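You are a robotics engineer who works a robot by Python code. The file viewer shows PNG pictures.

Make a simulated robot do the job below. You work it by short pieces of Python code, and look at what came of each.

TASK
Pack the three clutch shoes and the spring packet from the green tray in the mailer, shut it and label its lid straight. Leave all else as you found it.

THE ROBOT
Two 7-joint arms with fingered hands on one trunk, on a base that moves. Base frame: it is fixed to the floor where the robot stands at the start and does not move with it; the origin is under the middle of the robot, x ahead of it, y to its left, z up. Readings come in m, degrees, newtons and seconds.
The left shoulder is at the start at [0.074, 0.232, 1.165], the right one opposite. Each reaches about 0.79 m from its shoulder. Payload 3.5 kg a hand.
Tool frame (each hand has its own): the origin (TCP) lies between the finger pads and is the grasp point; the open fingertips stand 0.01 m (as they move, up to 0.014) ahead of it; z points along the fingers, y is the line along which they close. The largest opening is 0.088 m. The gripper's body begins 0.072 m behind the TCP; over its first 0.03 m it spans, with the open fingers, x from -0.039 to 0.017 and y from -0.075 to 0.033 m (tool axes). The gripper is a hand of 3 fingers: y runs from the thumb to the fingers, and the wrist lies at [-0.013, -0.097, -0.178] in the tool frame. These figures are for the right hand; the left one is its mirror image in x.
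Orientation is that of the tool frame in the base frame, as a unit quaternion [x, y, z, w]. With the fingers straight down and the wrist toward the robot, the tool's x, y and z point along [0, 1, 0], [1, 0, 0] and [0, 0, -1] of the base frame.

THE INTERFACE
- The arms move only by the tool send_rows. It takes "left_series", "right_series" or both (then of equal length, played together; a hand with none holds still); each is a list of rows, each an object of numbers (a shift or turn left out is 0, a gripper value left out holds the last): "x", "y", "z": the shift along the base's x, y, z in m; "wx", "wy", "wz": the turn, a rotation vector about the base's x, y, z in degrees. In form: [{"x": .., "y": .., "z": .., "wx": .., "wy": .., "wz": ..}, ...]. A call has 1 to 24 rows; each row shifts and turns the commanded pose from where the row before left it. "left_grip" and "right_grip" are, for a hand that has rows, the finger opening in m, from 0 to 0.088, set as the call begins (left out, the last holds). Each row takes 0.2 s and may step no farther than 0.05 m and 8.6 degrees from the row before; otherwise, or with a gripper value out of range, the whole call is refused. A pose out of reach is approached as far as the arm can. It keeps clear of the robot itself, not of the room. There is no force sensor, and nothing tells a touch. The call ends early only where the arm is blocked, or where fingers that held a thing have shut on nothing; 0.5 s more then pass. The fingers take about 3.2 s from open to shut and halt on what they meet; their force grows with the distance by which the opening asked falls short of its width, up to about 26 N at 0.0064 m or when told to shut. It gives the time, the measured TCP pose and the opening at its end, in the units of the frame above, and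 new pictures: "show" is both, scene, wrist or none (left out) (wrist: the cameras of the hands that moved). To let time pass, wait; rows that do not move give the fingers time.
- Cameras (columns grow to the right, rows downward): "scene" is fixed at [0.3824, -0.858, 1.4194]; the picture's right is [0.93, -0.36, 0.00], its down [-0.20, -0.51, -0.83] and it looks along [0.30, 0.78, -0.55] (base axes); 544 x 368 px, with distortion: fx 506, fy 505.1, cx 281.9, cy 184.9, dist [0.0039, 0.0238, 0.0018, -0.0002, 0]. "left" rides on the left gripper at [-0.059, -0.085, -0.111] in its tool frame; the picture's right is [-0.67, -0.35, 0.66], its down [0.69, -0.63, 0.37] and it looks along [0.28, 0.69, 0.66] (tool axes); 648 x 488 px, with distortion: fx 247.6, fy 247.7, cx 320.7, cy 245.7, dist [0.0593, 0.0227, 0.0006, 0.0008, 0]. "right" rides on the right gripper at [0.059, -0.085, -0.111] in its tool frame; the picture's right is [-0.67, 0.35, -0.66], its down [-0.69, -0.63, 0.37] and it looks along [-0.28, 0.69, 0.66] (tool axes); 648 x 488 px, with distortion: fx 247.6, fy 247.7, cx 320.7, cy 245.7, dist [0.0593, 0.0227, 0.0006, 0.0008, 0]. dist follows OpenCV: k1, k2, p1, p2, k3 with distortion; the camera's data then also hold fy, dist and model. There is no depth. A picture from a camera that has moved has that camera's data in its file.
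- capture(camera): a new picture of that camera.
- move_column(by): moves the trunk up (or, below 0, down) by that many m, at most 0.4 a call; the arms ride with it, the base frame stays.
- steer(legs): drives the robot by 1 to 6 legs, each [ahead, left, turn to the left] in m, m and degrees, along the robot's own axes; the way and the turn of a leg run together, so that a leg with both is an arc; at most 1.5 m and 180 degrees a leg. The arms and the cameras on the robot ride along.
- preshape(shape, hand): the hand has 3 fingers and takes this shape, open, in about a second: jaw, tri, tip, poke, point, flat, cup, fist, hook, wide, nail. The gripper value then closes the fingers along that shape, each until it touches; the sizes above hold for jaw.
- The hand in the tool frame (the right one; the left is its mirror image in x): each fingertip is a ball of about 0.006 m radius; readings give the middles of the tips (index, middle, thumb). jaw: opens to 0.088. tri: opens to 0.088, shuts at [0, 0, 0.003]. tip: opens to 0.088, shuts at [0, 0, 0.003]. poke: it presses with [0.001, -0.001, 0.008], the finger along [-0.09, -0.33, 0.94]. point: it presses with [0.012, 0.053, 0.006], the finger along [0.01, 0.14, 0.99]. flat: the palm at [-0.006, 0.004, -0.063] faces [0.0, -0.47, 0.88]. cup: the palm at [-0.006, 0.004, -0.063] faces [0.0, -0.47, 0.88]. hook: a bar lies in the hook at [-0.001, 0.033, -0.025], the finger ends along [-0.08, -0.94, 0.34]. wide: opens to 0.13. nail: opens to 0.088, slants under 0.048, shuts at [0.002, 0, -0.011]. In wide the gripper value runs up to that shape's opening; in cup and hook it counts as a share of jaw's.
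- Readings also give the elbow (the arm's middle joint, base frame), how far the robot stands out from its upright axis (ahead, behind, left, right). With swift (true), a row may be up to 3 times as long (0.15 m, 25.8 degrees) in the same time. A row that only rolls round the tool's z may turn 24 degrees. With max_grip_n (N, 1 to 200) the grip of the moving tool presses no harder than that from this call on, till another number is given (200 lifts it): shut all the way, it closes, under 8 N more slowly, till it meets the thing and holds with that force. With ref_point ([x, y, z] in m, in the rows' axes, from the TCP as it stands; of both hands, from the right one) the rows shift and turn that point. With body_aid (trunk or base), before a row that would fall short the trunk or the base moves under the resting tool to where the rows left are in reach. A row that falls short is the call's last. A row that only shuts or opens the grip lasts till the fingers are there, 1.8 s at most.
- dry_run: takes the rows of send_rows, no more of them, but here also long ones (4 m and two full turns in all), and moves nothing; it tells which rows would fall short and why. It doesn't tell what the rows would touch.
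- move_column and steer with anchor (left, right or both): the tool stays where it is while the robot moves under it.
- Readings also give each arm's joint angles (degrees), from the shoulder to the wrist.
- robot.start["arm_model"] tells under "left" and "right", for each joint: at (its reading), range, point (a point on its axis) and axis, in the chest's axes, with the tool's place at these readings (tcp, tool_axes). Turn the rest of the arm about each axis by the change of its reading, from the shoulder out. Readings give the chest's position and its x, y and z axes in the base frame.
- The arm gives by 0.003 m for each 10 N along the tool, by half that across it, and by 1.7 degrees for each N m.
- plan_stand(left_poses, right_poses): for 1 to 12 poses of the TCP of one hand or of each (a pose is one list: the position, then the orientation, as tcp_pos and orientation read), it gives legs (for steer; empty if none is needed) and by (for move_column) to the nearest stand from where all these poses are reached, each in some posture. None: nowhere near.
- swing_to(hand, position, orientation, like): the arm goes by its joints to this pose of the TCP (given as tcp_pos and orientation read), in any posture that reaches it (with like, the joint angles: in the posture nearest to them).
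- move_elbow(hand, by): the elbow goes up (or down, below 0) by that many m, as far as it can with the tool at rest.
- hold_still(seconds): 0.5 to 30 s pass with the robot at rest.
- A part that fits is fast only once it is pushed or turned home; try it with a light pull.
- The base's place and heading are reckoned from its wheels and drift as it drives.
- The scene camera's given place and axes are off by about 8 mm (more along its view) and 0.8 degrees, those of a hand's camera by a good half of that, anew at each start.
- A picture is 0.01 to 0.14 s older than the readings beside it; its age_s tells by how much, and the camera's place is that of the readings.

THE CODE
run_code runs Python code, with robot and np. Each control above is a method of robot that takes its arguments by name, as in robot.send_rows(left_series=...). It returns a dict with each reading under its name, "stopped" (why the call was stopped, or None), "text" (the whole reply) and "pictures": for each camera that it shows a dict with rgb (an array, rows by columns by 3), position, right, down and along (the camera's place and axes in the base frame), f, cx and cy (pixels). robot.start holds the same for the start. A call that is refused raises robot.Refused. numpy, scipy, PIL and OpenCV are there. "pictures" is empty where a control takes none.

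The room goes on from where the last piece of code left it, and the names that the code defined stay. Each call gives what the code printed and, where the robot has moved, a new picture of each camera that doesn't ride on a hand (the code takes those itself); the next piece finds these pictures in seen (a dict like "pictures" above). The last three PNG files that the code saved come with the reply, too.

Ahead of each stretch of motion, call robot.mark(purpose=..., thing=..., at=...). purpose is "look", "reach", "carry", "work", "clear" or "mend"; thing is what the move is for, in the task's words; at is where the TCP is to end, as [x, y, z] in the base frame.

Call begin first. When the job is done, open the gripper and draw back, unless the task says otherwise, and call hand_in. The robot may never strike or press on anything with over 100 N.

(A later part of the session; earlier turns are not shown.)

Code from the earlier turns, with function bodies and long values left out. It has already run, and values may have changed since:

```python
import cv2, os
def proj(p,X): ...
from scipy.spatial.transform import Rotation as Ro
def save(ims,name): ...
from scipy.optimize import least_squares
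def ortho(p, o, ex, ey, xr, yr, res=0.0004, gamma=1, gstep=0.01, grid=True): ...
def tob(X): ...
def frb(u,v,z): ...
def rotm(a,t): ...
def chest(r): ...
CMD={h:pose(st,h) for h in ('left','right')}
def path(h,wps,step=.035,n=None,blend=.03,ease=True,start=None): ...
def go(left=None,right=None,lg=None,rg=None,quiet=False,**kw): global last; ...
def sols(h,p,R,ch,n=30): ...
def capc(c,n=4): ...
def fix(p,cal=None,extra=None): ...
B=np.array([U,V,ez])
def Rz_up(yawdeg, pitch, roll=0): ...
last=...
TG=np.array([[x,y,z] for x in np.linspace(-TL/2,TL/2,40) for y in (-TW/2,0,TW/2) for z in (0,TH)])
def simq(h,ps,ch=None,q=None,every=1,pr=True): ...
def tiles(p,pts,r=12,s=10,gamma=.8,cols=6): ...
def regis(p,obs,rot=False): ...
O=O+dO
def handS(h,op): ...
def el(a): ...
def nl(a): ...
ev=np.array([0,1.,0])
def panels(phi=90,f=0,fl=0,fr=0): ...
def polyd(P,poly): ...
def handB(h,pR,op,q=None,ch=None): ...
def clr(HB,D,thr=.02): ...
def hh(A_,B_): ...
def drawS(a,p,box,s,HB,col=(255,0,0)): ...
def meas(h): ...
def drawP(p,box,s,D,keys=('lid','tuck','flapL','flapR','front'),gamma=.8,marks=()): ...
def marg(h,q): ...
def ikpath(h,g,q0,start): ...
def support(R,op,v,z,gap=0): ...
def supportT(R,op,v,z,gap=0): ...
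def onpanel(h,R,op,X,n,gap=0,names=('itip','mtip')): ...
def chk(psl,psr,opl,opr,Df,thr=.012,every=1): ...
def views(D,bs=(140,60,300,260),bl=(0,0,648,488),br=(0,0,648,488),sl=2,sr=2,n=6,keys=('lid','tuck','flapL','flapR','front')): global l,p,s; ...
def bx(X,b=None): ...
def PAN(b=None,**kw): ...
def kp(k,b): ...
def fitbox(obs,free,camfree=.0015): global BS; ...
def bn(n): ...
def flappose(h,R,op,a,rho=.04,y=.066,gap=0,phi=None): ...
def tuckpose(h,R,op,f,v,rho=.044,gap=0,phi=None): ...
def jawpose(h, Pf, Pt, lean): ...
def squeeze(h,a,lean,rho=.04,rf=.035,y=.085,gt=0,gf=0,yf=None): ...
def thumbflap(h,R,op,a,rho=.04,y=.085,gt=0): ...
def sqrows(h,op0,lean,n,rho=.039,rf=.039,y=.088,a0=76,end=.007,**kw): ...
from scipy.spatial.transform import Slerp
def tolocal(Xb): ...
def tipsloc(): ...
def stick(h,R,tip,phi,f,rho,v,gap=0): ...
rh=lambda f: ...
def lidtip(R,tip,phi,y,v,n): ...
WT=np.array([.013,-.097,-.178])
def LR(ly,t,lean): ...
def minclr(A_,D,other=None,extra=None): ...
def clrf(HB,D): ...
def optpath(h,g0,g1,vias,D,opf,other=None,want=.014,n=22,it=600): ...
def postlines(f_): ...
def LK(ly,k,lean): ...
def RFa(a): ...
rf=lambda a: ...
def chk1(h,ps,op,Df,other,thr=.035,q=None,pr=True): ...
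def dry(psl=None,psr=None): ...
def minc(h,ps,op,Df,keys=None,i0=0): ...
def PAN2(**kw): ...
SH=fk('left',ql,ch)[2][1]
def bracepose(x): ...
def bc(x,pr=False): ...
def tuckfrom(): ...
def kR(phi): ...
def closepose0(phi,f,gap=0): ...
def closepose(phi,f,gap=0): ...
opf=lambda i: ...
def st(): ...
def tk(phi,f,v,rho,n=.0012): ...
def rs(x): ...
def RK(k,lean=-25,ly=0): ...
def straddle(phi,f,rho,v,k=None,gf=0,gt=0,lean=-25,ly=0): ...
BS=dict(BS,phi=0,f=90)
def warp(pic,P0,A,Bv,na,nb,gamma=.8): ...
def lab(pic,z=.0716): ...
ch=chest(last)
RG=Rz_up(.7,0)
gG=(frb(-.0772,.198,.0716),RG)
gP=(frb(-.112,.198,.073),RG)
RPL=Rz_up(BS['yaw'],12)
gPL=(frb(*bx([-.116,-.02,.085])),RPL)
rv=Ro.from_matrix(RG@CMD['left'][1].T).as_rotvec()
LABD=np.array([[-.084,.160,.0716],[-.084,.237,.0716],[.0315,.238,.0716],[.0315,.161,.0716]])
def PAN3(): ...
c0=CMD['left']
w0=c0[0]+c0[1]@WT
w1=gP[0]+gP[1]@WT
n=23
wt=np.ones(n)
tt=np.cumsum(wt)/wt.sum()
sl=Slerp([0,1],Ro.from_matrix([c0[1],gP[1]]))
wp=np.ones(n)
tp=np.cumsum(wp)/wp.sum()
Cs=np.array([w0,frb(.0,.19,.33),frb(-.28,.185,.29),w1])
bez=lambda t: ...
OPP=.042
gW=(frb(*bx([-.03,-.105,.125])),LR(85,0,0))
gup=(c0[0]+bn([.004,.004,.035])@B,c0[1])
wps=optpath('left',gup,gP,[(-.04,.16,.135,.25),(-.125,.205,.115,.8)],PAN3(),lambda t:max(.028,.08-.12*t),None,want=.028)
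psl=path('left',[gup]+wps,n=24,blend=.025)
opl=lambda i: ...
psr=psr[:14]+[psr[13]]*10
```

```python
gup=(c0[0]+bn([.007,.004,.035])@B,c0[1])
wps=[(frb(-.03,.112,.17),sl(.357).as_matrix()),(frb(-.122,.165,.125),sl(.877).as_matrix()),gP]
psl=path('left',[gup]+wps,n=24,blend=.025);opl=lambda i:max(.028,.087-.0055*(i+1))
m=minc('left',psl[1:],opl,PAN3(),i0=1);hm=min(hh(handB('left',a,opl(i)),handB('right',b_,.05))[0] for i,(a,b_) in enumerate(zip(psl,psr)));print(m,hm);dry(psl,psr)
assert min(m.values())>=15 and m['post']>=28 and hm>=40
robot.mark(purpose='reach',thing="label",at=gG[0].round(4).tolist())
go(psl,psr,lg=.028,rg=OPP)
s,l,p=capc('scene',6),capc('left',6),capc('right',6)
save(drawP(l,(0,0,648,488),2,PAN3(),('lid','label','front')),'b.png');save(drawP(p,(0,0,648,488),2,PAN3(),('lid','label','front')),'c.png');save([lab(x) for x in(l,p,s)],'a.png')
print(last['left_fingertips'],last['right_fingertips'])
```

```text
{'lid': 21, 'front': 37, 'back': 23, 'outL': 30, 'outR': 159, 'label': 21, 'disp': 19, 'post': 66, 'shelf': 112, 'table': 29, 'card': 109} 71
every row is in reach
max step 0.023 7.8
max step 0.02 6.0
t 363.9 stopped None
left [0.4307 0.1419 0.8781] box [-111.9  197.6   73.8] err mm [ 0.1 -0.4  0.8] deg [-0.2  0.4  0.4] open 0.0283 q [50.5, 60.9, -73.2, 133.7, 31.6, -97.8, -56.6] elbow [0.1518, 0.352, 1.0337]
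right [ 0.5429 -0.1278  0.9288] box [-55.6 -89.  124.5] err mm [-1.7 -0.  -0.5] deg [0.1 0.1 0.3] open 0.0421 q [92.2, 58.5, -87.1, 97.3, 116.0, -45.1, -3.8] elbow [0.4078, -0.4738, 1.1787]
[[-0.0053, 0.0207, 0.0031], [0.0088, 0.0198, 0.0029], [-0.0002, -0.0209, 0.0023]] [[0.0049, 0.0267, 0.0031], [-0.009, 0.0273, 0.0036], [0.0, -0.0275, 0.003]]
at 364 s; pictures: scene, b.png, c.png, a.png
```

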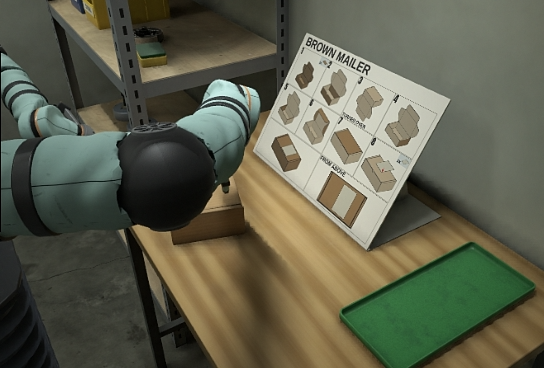

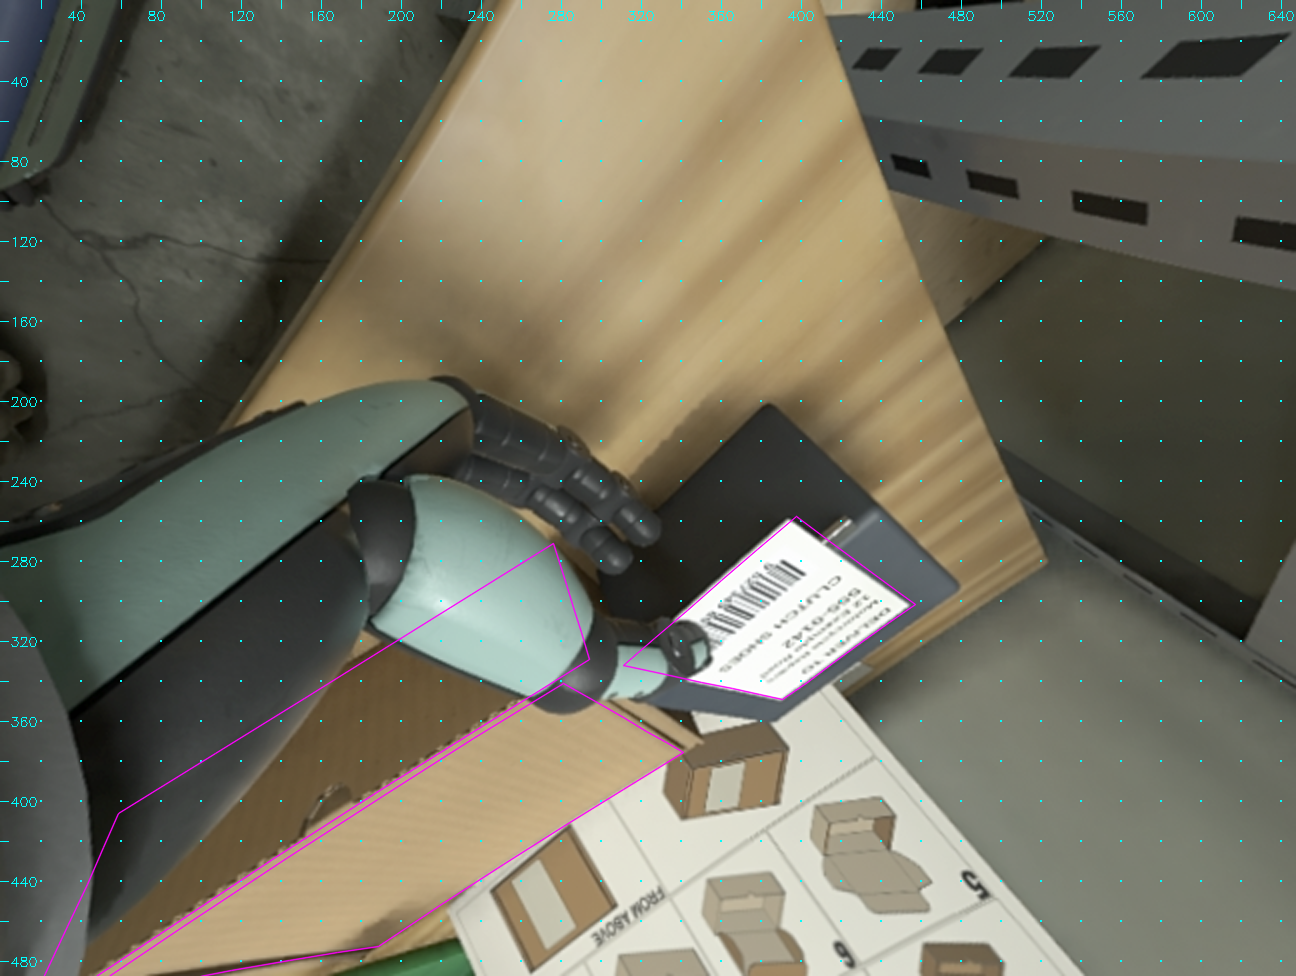

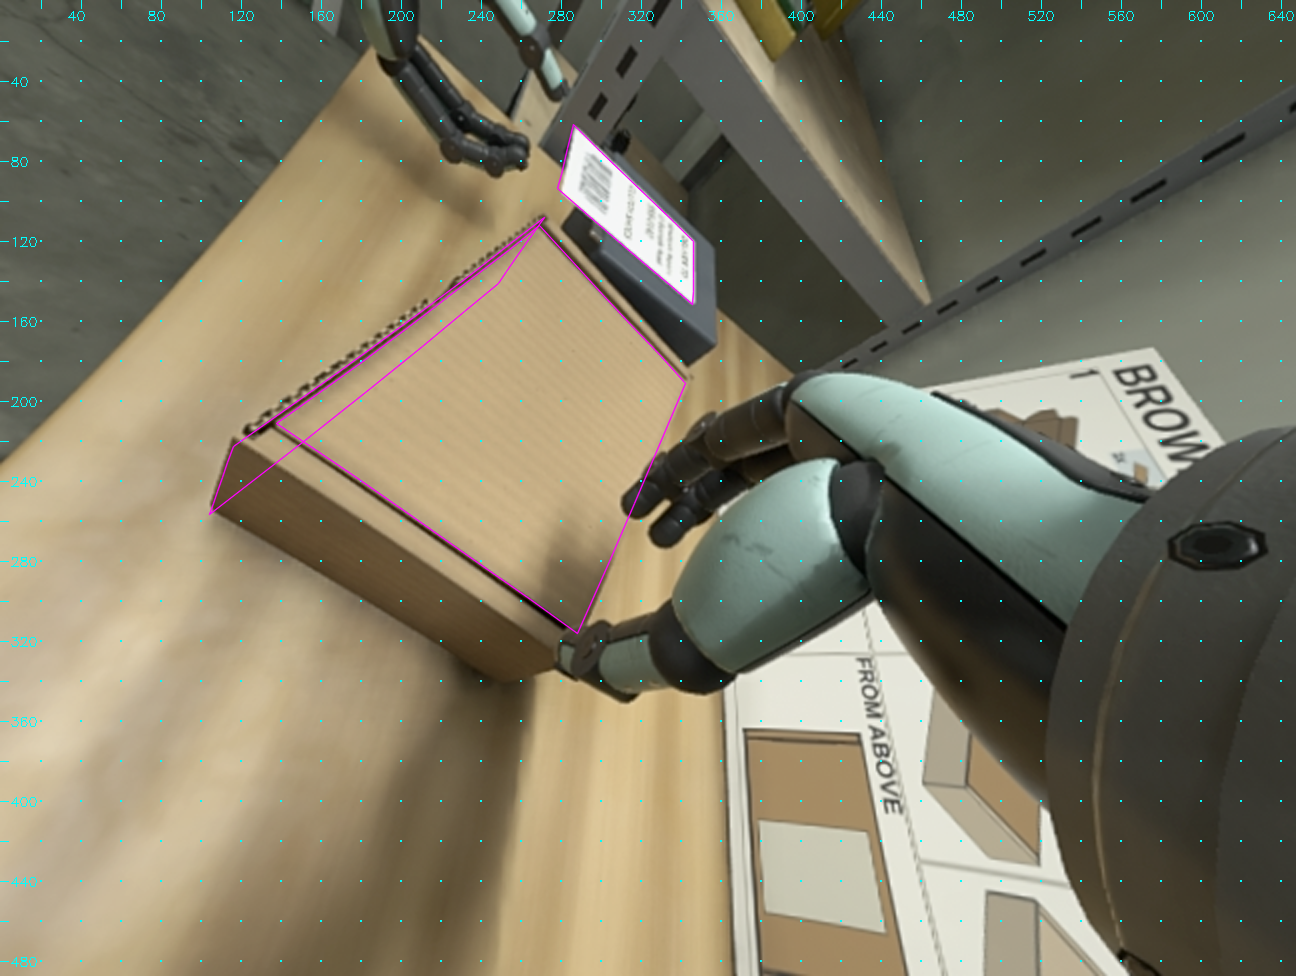

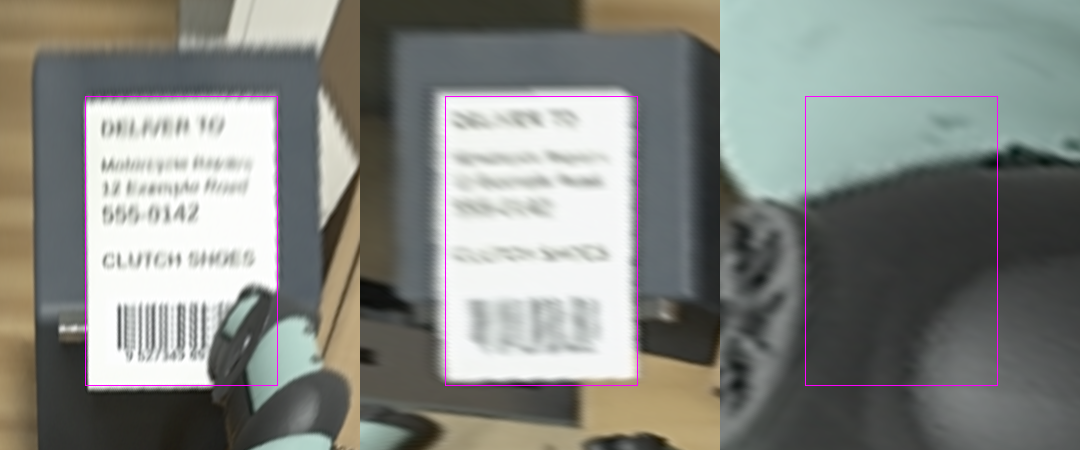

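```python
pempty=p
gG=(frb(-.0775,.198,.0710),RG)
robot.mark(purpose='reach',thing="label",at=gG[0].round(4).tolist())
go(path('left',[gG],n=3),lg=.016,quiet=True)
go([gG],lg=0,max_grip_n=15)
s,l,p=capc('scene',6),capc('left',6),capc('right',6)
save(drawP(l,(220,160,500,400),4,PAN3(),('label',)),'b.png');save(drawP(p,(200,20,380,180),6,PAN3(),('label',)),'c.png')
print(last['left_fingertips'])
```

```text
t 366.7 stopped None
left [0.4647 0.1512 0.8758] box [-76.8 199.9  71.5] err mm [0.3 2.  0.5] deg [-0.1  0.2  0.3] open 0.0 q [53.6, 59.9, -72.6, 127.3, 32.4, -91.6, -60.2] elbow [0.1639, 0.3506, 1.0408]
[[-0.0042, 0.0023, 0.0033], [0.0085, 0.0031, 0.0036], [0.001, -0.0061, 0.0022]]
at 367 s; pictures: scene, b.png, c.png
```

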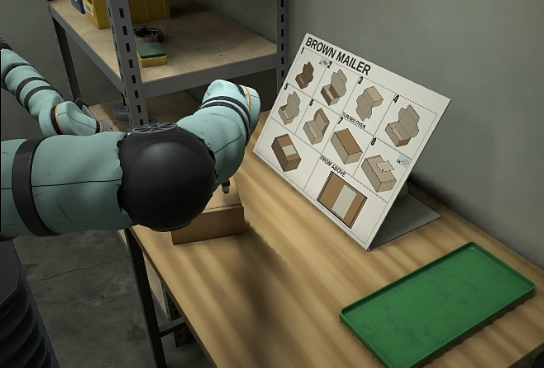

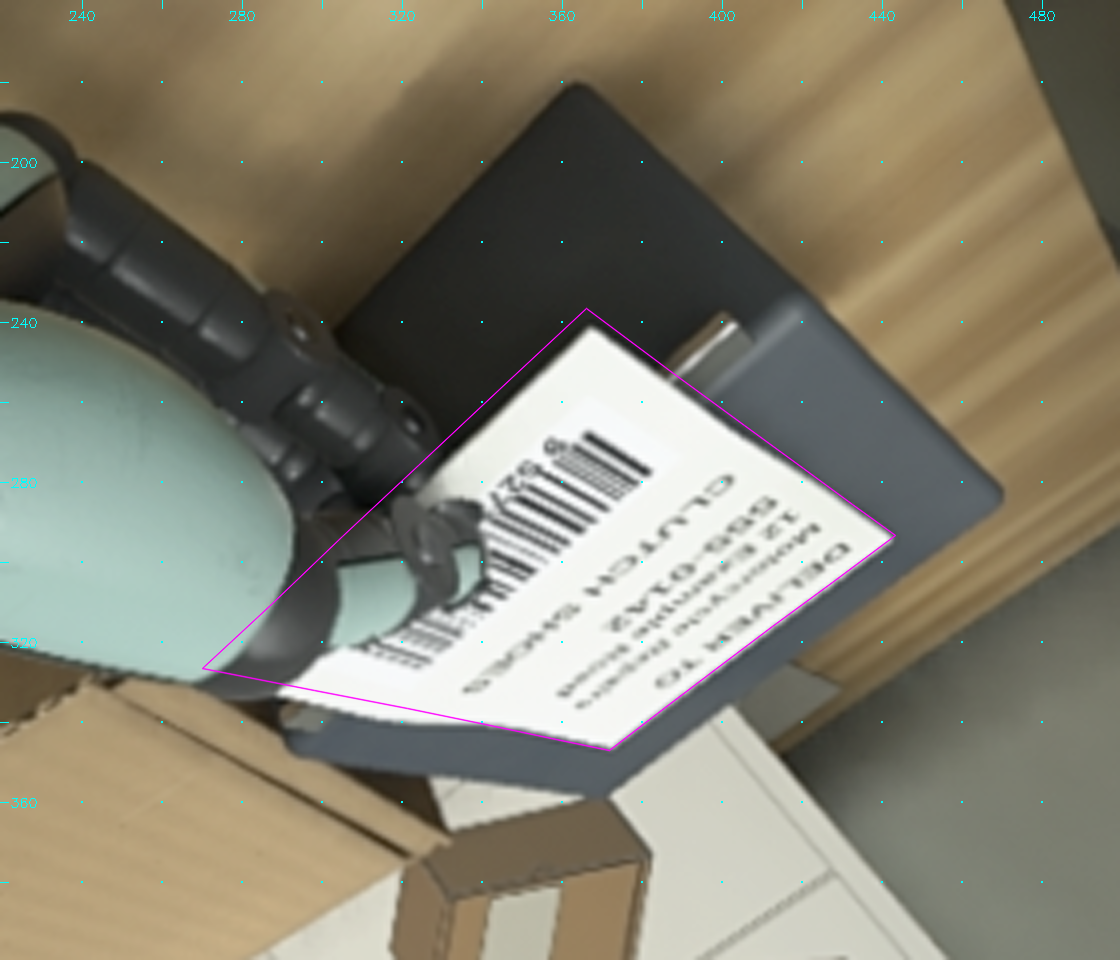

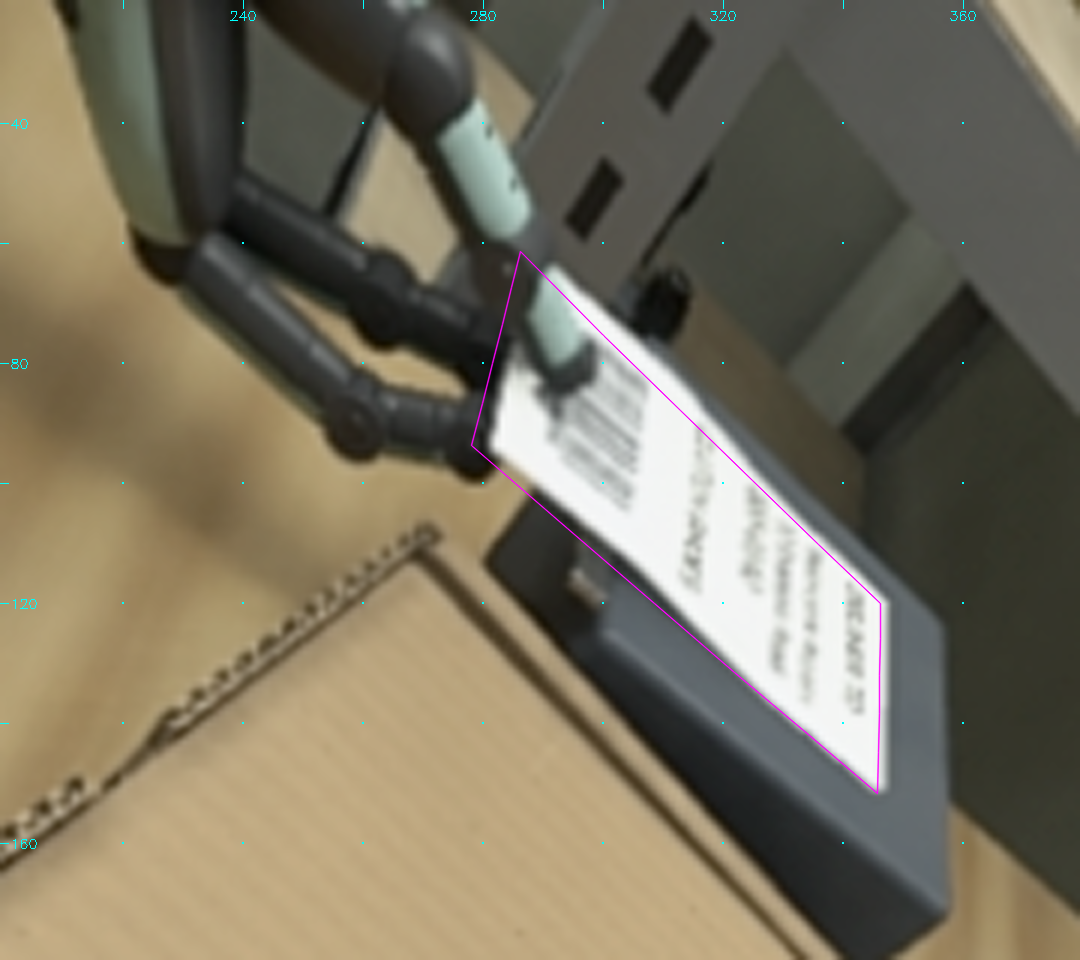

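```python
lgrip=l
psl=[(gG[0]+np.array([a,0,b])@B,RG) for a,b in((-.003,.002),(-.009,.008),(-.015,.017),(-.02,.028),(-.022,.036))]
robot.mark(purpose='work',thing="label",at=psl[-1][0].round(4).tolist())
go(psl)
s,l,p=capc('scene',6),capc('left',6),capc('right',6)
save(drawP(l,(220,160,500,400),4,PAN3(),('label',)),'b.png');save(drawP(p,(200,0,380,180),6,PAN3(),('label',)),'c.png')
print(last['left_fingertips'])
```

```text
t 368.2 stopped None
left [0.4439 0.1452 0.9124] box [-98.4 198.2 108.1] err mm [1.1 0.4 1.1] deg [-0.3  0.4  0.2] open 0.0 q [54.4, 62.7, -69.6, 135.6, 39.4, -99.5, -58.0] elbow [0.1626, 0.3564, 1.0549]
[[-0.0042, 0.0023, 0.0033], [0.0085, 0.0031, 0.0036], [0.001, -0.0061, 0.0022]]
at 368 s; pictures: scene, b.png, c.png
```

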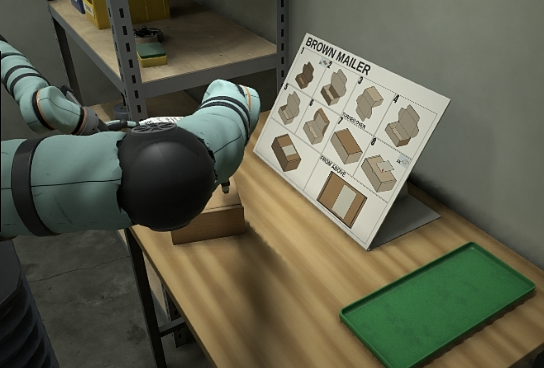

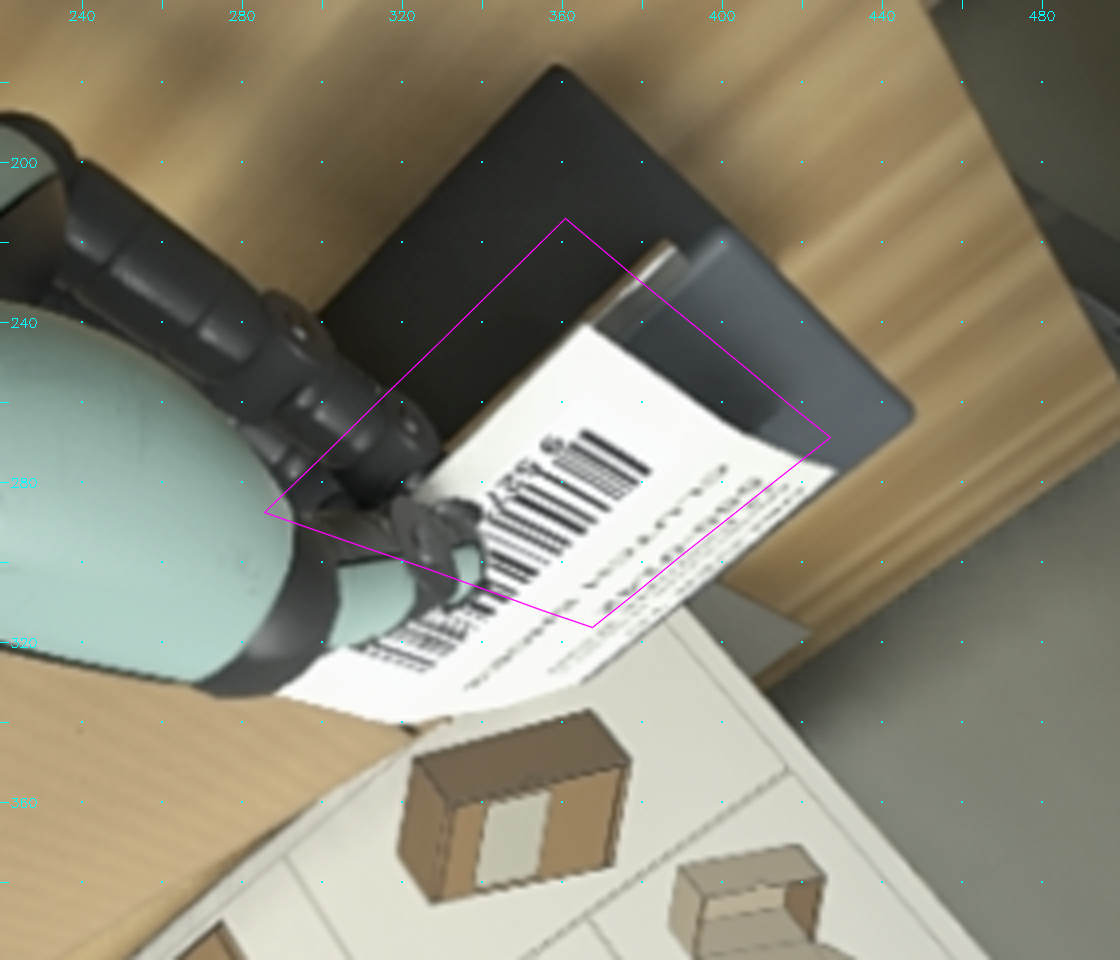

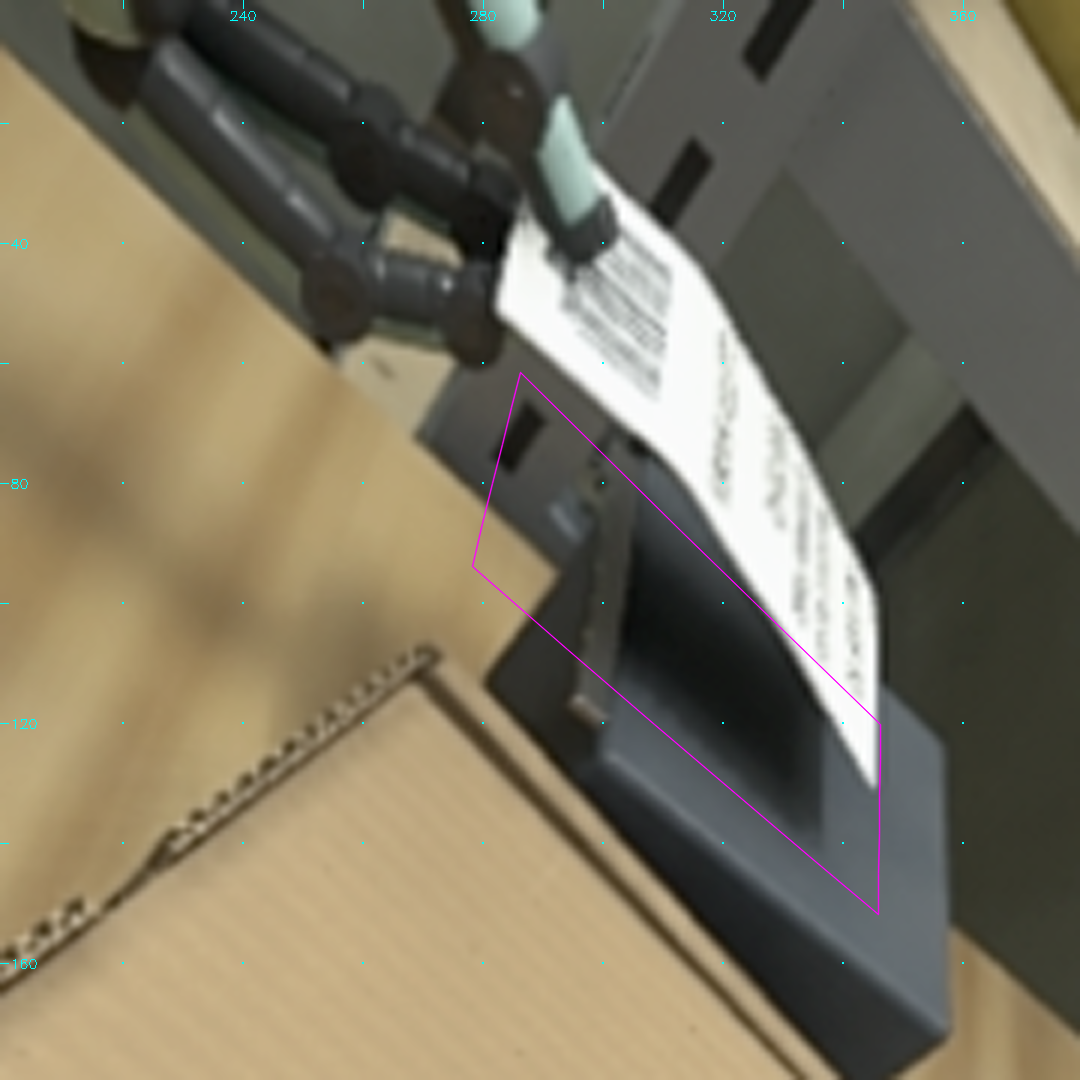

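```python
LW,LN=.0765,.115
def labpts(x,pR):
    # tool frame of the left hand: z ahead, y down, x to the right
    R=rotm(np.array([0,-1.,0]),np.radians(x[3]))@rotm(np.array([0,0,1.]),np.radians(x[4]));c=np.zeros(3);P=[]
    for a in(None,*x[5:8]):
        if a is not None:c=c+LN/3*np.array([0,np.sin(np.radians(a)),np.cos(np.radians(a))])
        P+=[c-[LW/2,0,0],c+[LW/2,0,0]]
    return pR[0]+(x[:3]+np.array(P)@R.T)@pR[1].T   # L0,R0,L1,R1,L2,R2,L3,R3
def fitlab(obs,x0,pR):
    fs=[fix(a) for a,_ in obs]
    def rs(x):
        P=labpts(x,pR);out=[[(x[7]-x[6]-.25*(x[6]-x[5]))/2]]
        for i,(f_,(a,o)) in enumerate(zip(fs,obs)):
            d=x[8+3*i:11+3*i];out+=[(proj(f_,P[list(o)]+d)-np.array(list(o.values()))).ravel(),d/(.0005 if a['cam']=='left' else .002)*.6]
        return np.concatenate(out)
    r_=least_squares(rs,np.r_[x0,np.zeros(3*len(obs))],x_scale=[.001]*3+[1]*5+[.001]*(3*len(obs)));print(r_.x.round(4),r_.fun.round(1));return r_.x[:8]
XL=fitlab([(l,{0:(366,240.5),2:(405,267),6:(428,276.5),7:(364,331),3:(320,341)}),(p,{1:(282,51),3:(311,77),7:(345,131),6:(346,99),2:(315,42)})],[0,0,-.006,0,0,-8,12,17],meas('left'))
print((np.array([tob(x) for x in labpts(XL,meas('left'))])*1000).round(1))
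def drawL(pic,box,s_,extra=()):
    P=(labpts(XL,meas('left'))-O)@B.T;D=dict(PAN3(),label=P[[0,2,4,6,7,5,3,1]],tgt=bx(TG));return drawP(pic,box,s_,D,('label',)+tuple(extra))
TG=np.array([[-.1235,-.0203+LW/2,.0615],[-.0085,-.0203+LW/2,.0615],[-.0085,-.0203-LW/2,.0615],[-.1235,-.0203-LW/2,.0615]])
save(drawL(l,(220,160,500,400),4),'b.png');save(drawL(p,(200,0,380,180),6),'c.png')
def topview(pic,z=.0615,res=.00025): return ortho(fix(pic),frb(*bx([0,0,z])),-bn(ev)@B,bn([1,0,0])@B,(-.125,.125),(-.15,.015),res=res,gamma=.8)
save(topview(pempty),'a.png')
```

```text
[ 3.20000e-03  6.00000e-04 -4.40000e-03  6.02800e-01 -1.45300e-01
 -5.87710e+00  1.27808e+01  1.74817e+01  1.00000e-04 -1.00000e-04
 -1.00000e-04 -2.20000e-03  1.00000e-03  1.90000e-03] [ 0.   0.3 -0.5 -1.   0.5  1.2  0.6  0.3 -0.9 -0.5  0.3  0.2 -0.1 -0.1
 -0.7 -0.6  1.4 -0.4  0.1  0.6 -1.4 -0.2  0.4  1.  -0.7  0.3  0.6]
[[-103.7  233.2  107.4]
 [-101.7  156.7  107.8]
 [ -65.6  234.2  111. ]
 [ -63.6  157.7  111.4]
 [ -28.3  235.2  102.2]
 [ -26.3  158.7  102.6]
 [   8.2  236.1   90.4]
 [  10.2  159.6   90.8]]
at 368 s; pictures: b.png, c.png, a.png
```

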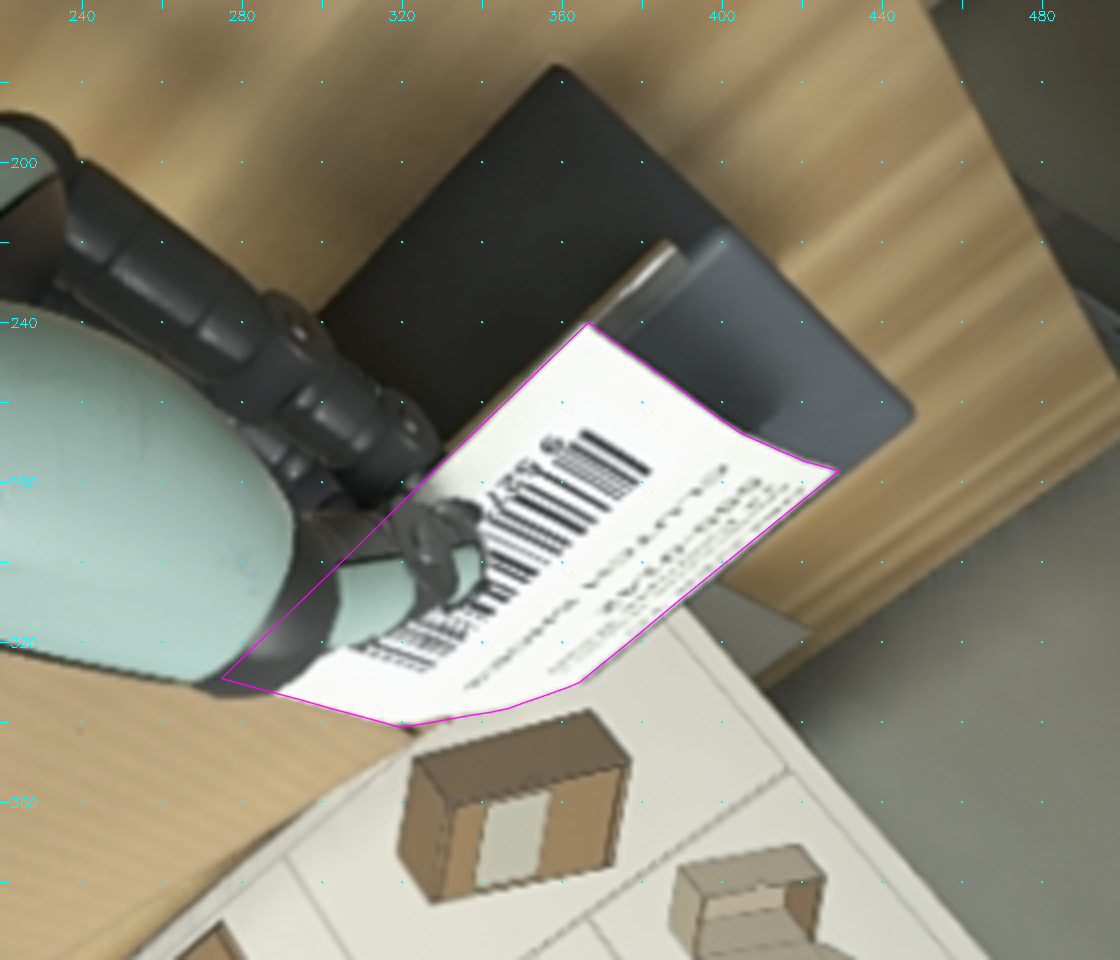

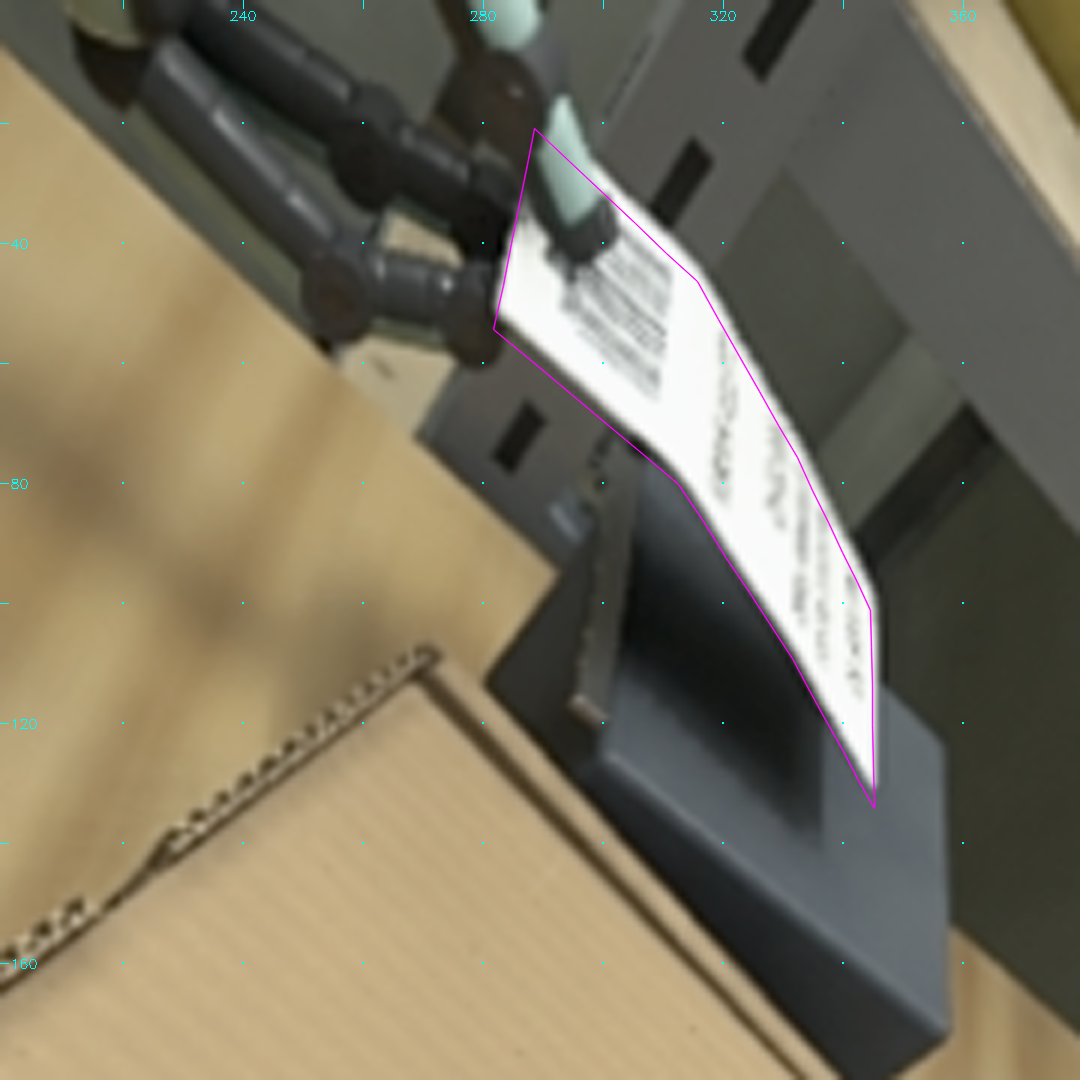

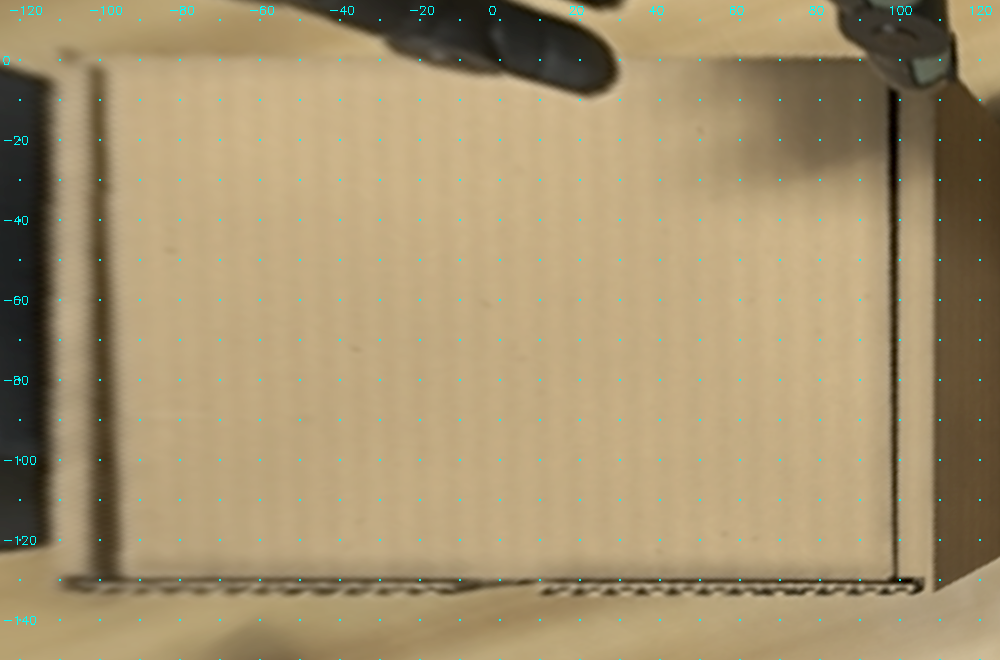

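```python
UF,VL=-.0075,-.0203
TG=np.array([[UF-LN,VL+LW/2,.061],[UF,VL+LW/2,.0615],[UF,VL-LW/2,.0615],[UF-LN,VL-LW/2,.061]])
def labhand(un,h0,pitch,v=VL,dy=0):
    R=Rz_up(BS['yaw']-XL[3]-.2+dy,pitch);return frb(*bx([un,v,.0615+h0]))-R@XL[:3],R
gH=labhand(UF-.1105,.025+.005,5)
mid=(frb(-.102,.09,.108),Slerp([0,1],Ro.from_matrix([RG,gH[1]]))(.6).as_matrix())
psl=path('left',[mid,gH],n=8)
HR=handB('right',meas('right'),OPP,np.array(last['right_joint angles']),chest(last))
D=PAN3();del D['label']
chk1('left',psl,0,D,HR,thr=.04);dry(psl)
m=minc('left',psl,0,D);assert min(m.values())>=6
robot.mark(purpose='carry',thing="label",at=gH[0].round(4).tolist())
go(psl)
s,l,p=capc('scene',6),capc('left',6),capc('right',6)
save(drawL(l,(200,160,540,440),4,('tgt','lid')),'b.png');save(drawL(p,(100,80,380,340),4,('tgt','lid')),'c.png')
print(last['left_fingertips'])
```

```text
0 [-100  183  107] d 280 {'disp': (24, 'i0')} hh 220 
1 [-100  157  107] d 283 {'lid': (34, 'm0'), 'front': (34, 'm0'), 'outL': (34, 'm0'), 'disp': (25, 'i0')} hh 196 
2 [-101  132  108] d 288 {'lid': (30, 'm1'), 'front': (30, 'm1'), 'outL': (34, 'i0'), 'disp': (25, 'i0')} hh 173 
3 [-102  106  107] d 294 {'lid': (27, 'm1'), 'front': (27, 'm1'), 'disp': (35, 'i0')} hh 150 
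4 [-103   81  105] d 303 {'lid': (21, 'm1'), 'front': (21, 'm1')} hh 129 
5 [-104   56  100] d 313 {'lid': (14, 'm1'), 'front': (14, 'm1')} hh 111 
6 [-105   31   94] d 324 {'lid': (7, 'm1'), 'front': (7, 'm1')} hh 94 
7 [-106   20   92] d 329 {'lid': (3, 'i1'), 'front': (3, 'i1')} hh 87 
[ 64.  38. -75. 124.  45. -98. -70.] elbow [-0.264  0.35   0.209]
every row is in reach
max step 0.026 2.9
Traceback (most recent call last):
  File "code294", line 11, in <module>
    m=minc('left',psl,0,D);assert min(m.values())>=6
                                  ^^^^^^^^^^^^^^^^^^
AssertionError
at 368 s; pictures: scene
```

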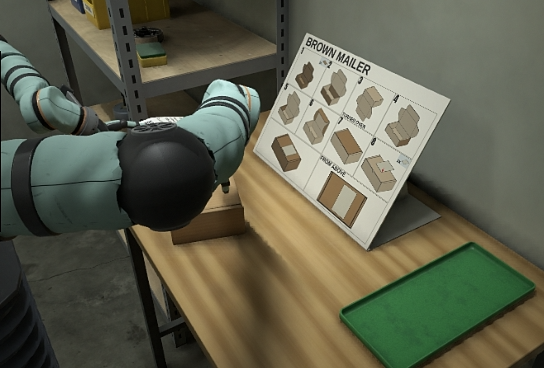

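```python
pm=meas('left');fp_=fix(p);nrm=pm[1][:,0];P0_=pm[0]+nrm*.0095+np.array([-.0022,.001,.0019])
a=ortho(fp_,P0_,pm[1][:,2],-pm[1][:,1],(-.07,.03),(-.05,.04),res=.00012,gamma=.55)
nm,P,r=handS('left',0)
for k,X,r_ in zip(nm,P,r):
    if k[0]=='m':cv2.circle(a,(int((X[2]+.07)/.00012),int((.04+X[1])/.00012)),int(r_/.00012),(255,0,0),1)
save(a,'a.png')
def shape(pt): 
    a1=pt+XL[5];a2=a1+18.7*np.cos(np.radians(a1+20))/np.cos(np.radians(14));a3=a2+4.7*np.cos(np.radians(a2+4))/np.cos(np.radians(17));A_=np.radians([a1,a2,a3]);return LN/3*np.cos(A_).sum(),LN/3*np.sin(A_).sum()
for pt in(5,8,10,12,15): r_,d_=shape(pt);print(pt,round(r_,4),round(d_,4),clr(handB('left',labhand(UF-r_,d_,pt),0),D))
for pt in(15,20,25,30):
    for h0 in(.02,.024,.028): print(pt,h0,clr(handB('left',labhand(-.1195,h0,pt),0),D))
```

```text
5 0.1105 0.0251 {'lid': (-1, 'i1'), 'front': (0, 'i1')}
8 0.1092 0.0304 {'lid': (4, 'i1'), 'front': (4, 'i1')}
10 0.1083 0.0338 {'lid': (7, 'i1'), 'front': (8, 'i1')}
12 0.1072 0.0372 {'lid': (11, 'i1'), 'front': (12, 'i1')}
15 0.1054 0.0421 {'lid': (16, 'i1'), 'front': (17, 'i2')}
15 0.02 {'lid': (-1, 'i1'), 'front': (0, 'i1')}
15 0.024 {'lid': (2, 'i1'), 'front': (3, 'i1')}
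15 0.028 {'lid': (6, 'i1'), 'front': (6, 'i1')}
20 0.02 {'lid': (0, 'i1'), 'front': (1, 'i1')}
20 0.024 {'lid': (4, 'i1'), 'front': (5, 'i1')}
20 0.028 {'lid': (8, 'i1'), 'front': (8, 'i1')}
25 0.02 {'lid': (1, 'i1'), 'front': (2, 'i1')}
25 0.024 {'lid': (5, 'i1'), 'front': (6, 'i1')}
25 0.028 {'lid': (9, 'i1'), 'front': (10, 'i1')}
30 0.02 {'lid': (3, 'i0'), 'front': (4, 'i1')}
30 0.024 {'lid': (7, 'i0'), 'front': (8, 'i1')}
30 0.028 {'lid': (11, 'i1'), 'front': (12, 'i1')}
at 368 s; pictures: a.png
```

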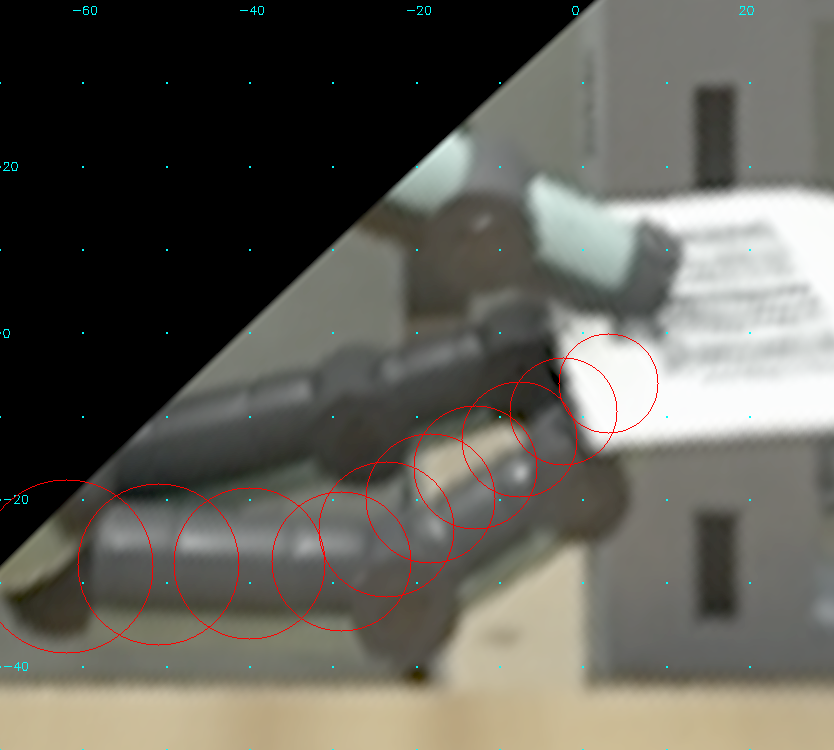

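```python
r13,d13=shape(13)
gH=labhand(UF-r13,d13+.006,13)
mid=(frb(-.102,.10,.114),Slerp([0,1],Ro.from_matrix([RG,gH[1]]))(.5).as_matrix())
psl=path('left',[mid,gH],n=8)
for g in psl:
    P=(labpts(XL,g)-O)@B.T;print((P[6:]*1000).round().tolist(),end=' ')
m=minc('left',psl,0,D);print(m);dry(psl);assert min(m.values())>=12
robot.mark(purpose='carry',thing="label",at=gH[0].round(4).tolist())
go(psl)
s,l,p=capc('scene',6),capc('left',6),capc('right',6)
save(drawL(l,(200,160,540,440),4,('tgt','lid')),'b.png');save(drawL(p,(100,60,380,340),4,('tgt','lid')),'c.png')
print(last['left_fingertips'])
```

```text
[[8.0, 217.0, 90.0], [7.0, 141.0, 90.0]] [[8.0, 187.0, 88.0], [4.0, 111.0, 88.0]] [[8.0, 157.0, 87.0], [1.0, 81.0, 87.0]] [[7.0, 127.0, 85.0], [-3.0, 51.0, 84.0]] [[7.0, 96.0, 81.0], [-7.0, 21.0, 80.0]] [[6.0, 65.0, 75.0], [-12.0, -9.0, 74.0]] [[5.0, 34.0, 68.0], [-17.0, -39.0, 68.0]] [[5.0, 20.0, 65.0], [-19.0, -52.0, 66.0]] {'lid': 18, 'front': 19, 'back': 106, 'outL': 36, 'outR': 75, 'disp': 25, 'post': 119, 'shelf': 140, 'table': 71, 'card': 247}
every row is in reach
max step 0.026 3.7
t 370.3 stopped None
left [ 0.476  -0.0323  0.913 ] box [-102.2   17.9  108.7] err mm [ 0.4 -1.   2.8] deg [-0.2  0.1 -0.1] open 0.0 q [69.1, 38.3, -70.8, 123.0, 61.3, -101.6, -70.7] elbow [0.2655, 0.2566, 1.0417]
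[[-0.0042, 0.0023, 0.0033], [0.0095, 0.002, 0.0017], [0.001, -0.0061, 0.0022]]
at 370 s; pictures: scene, b.png, c.png
```

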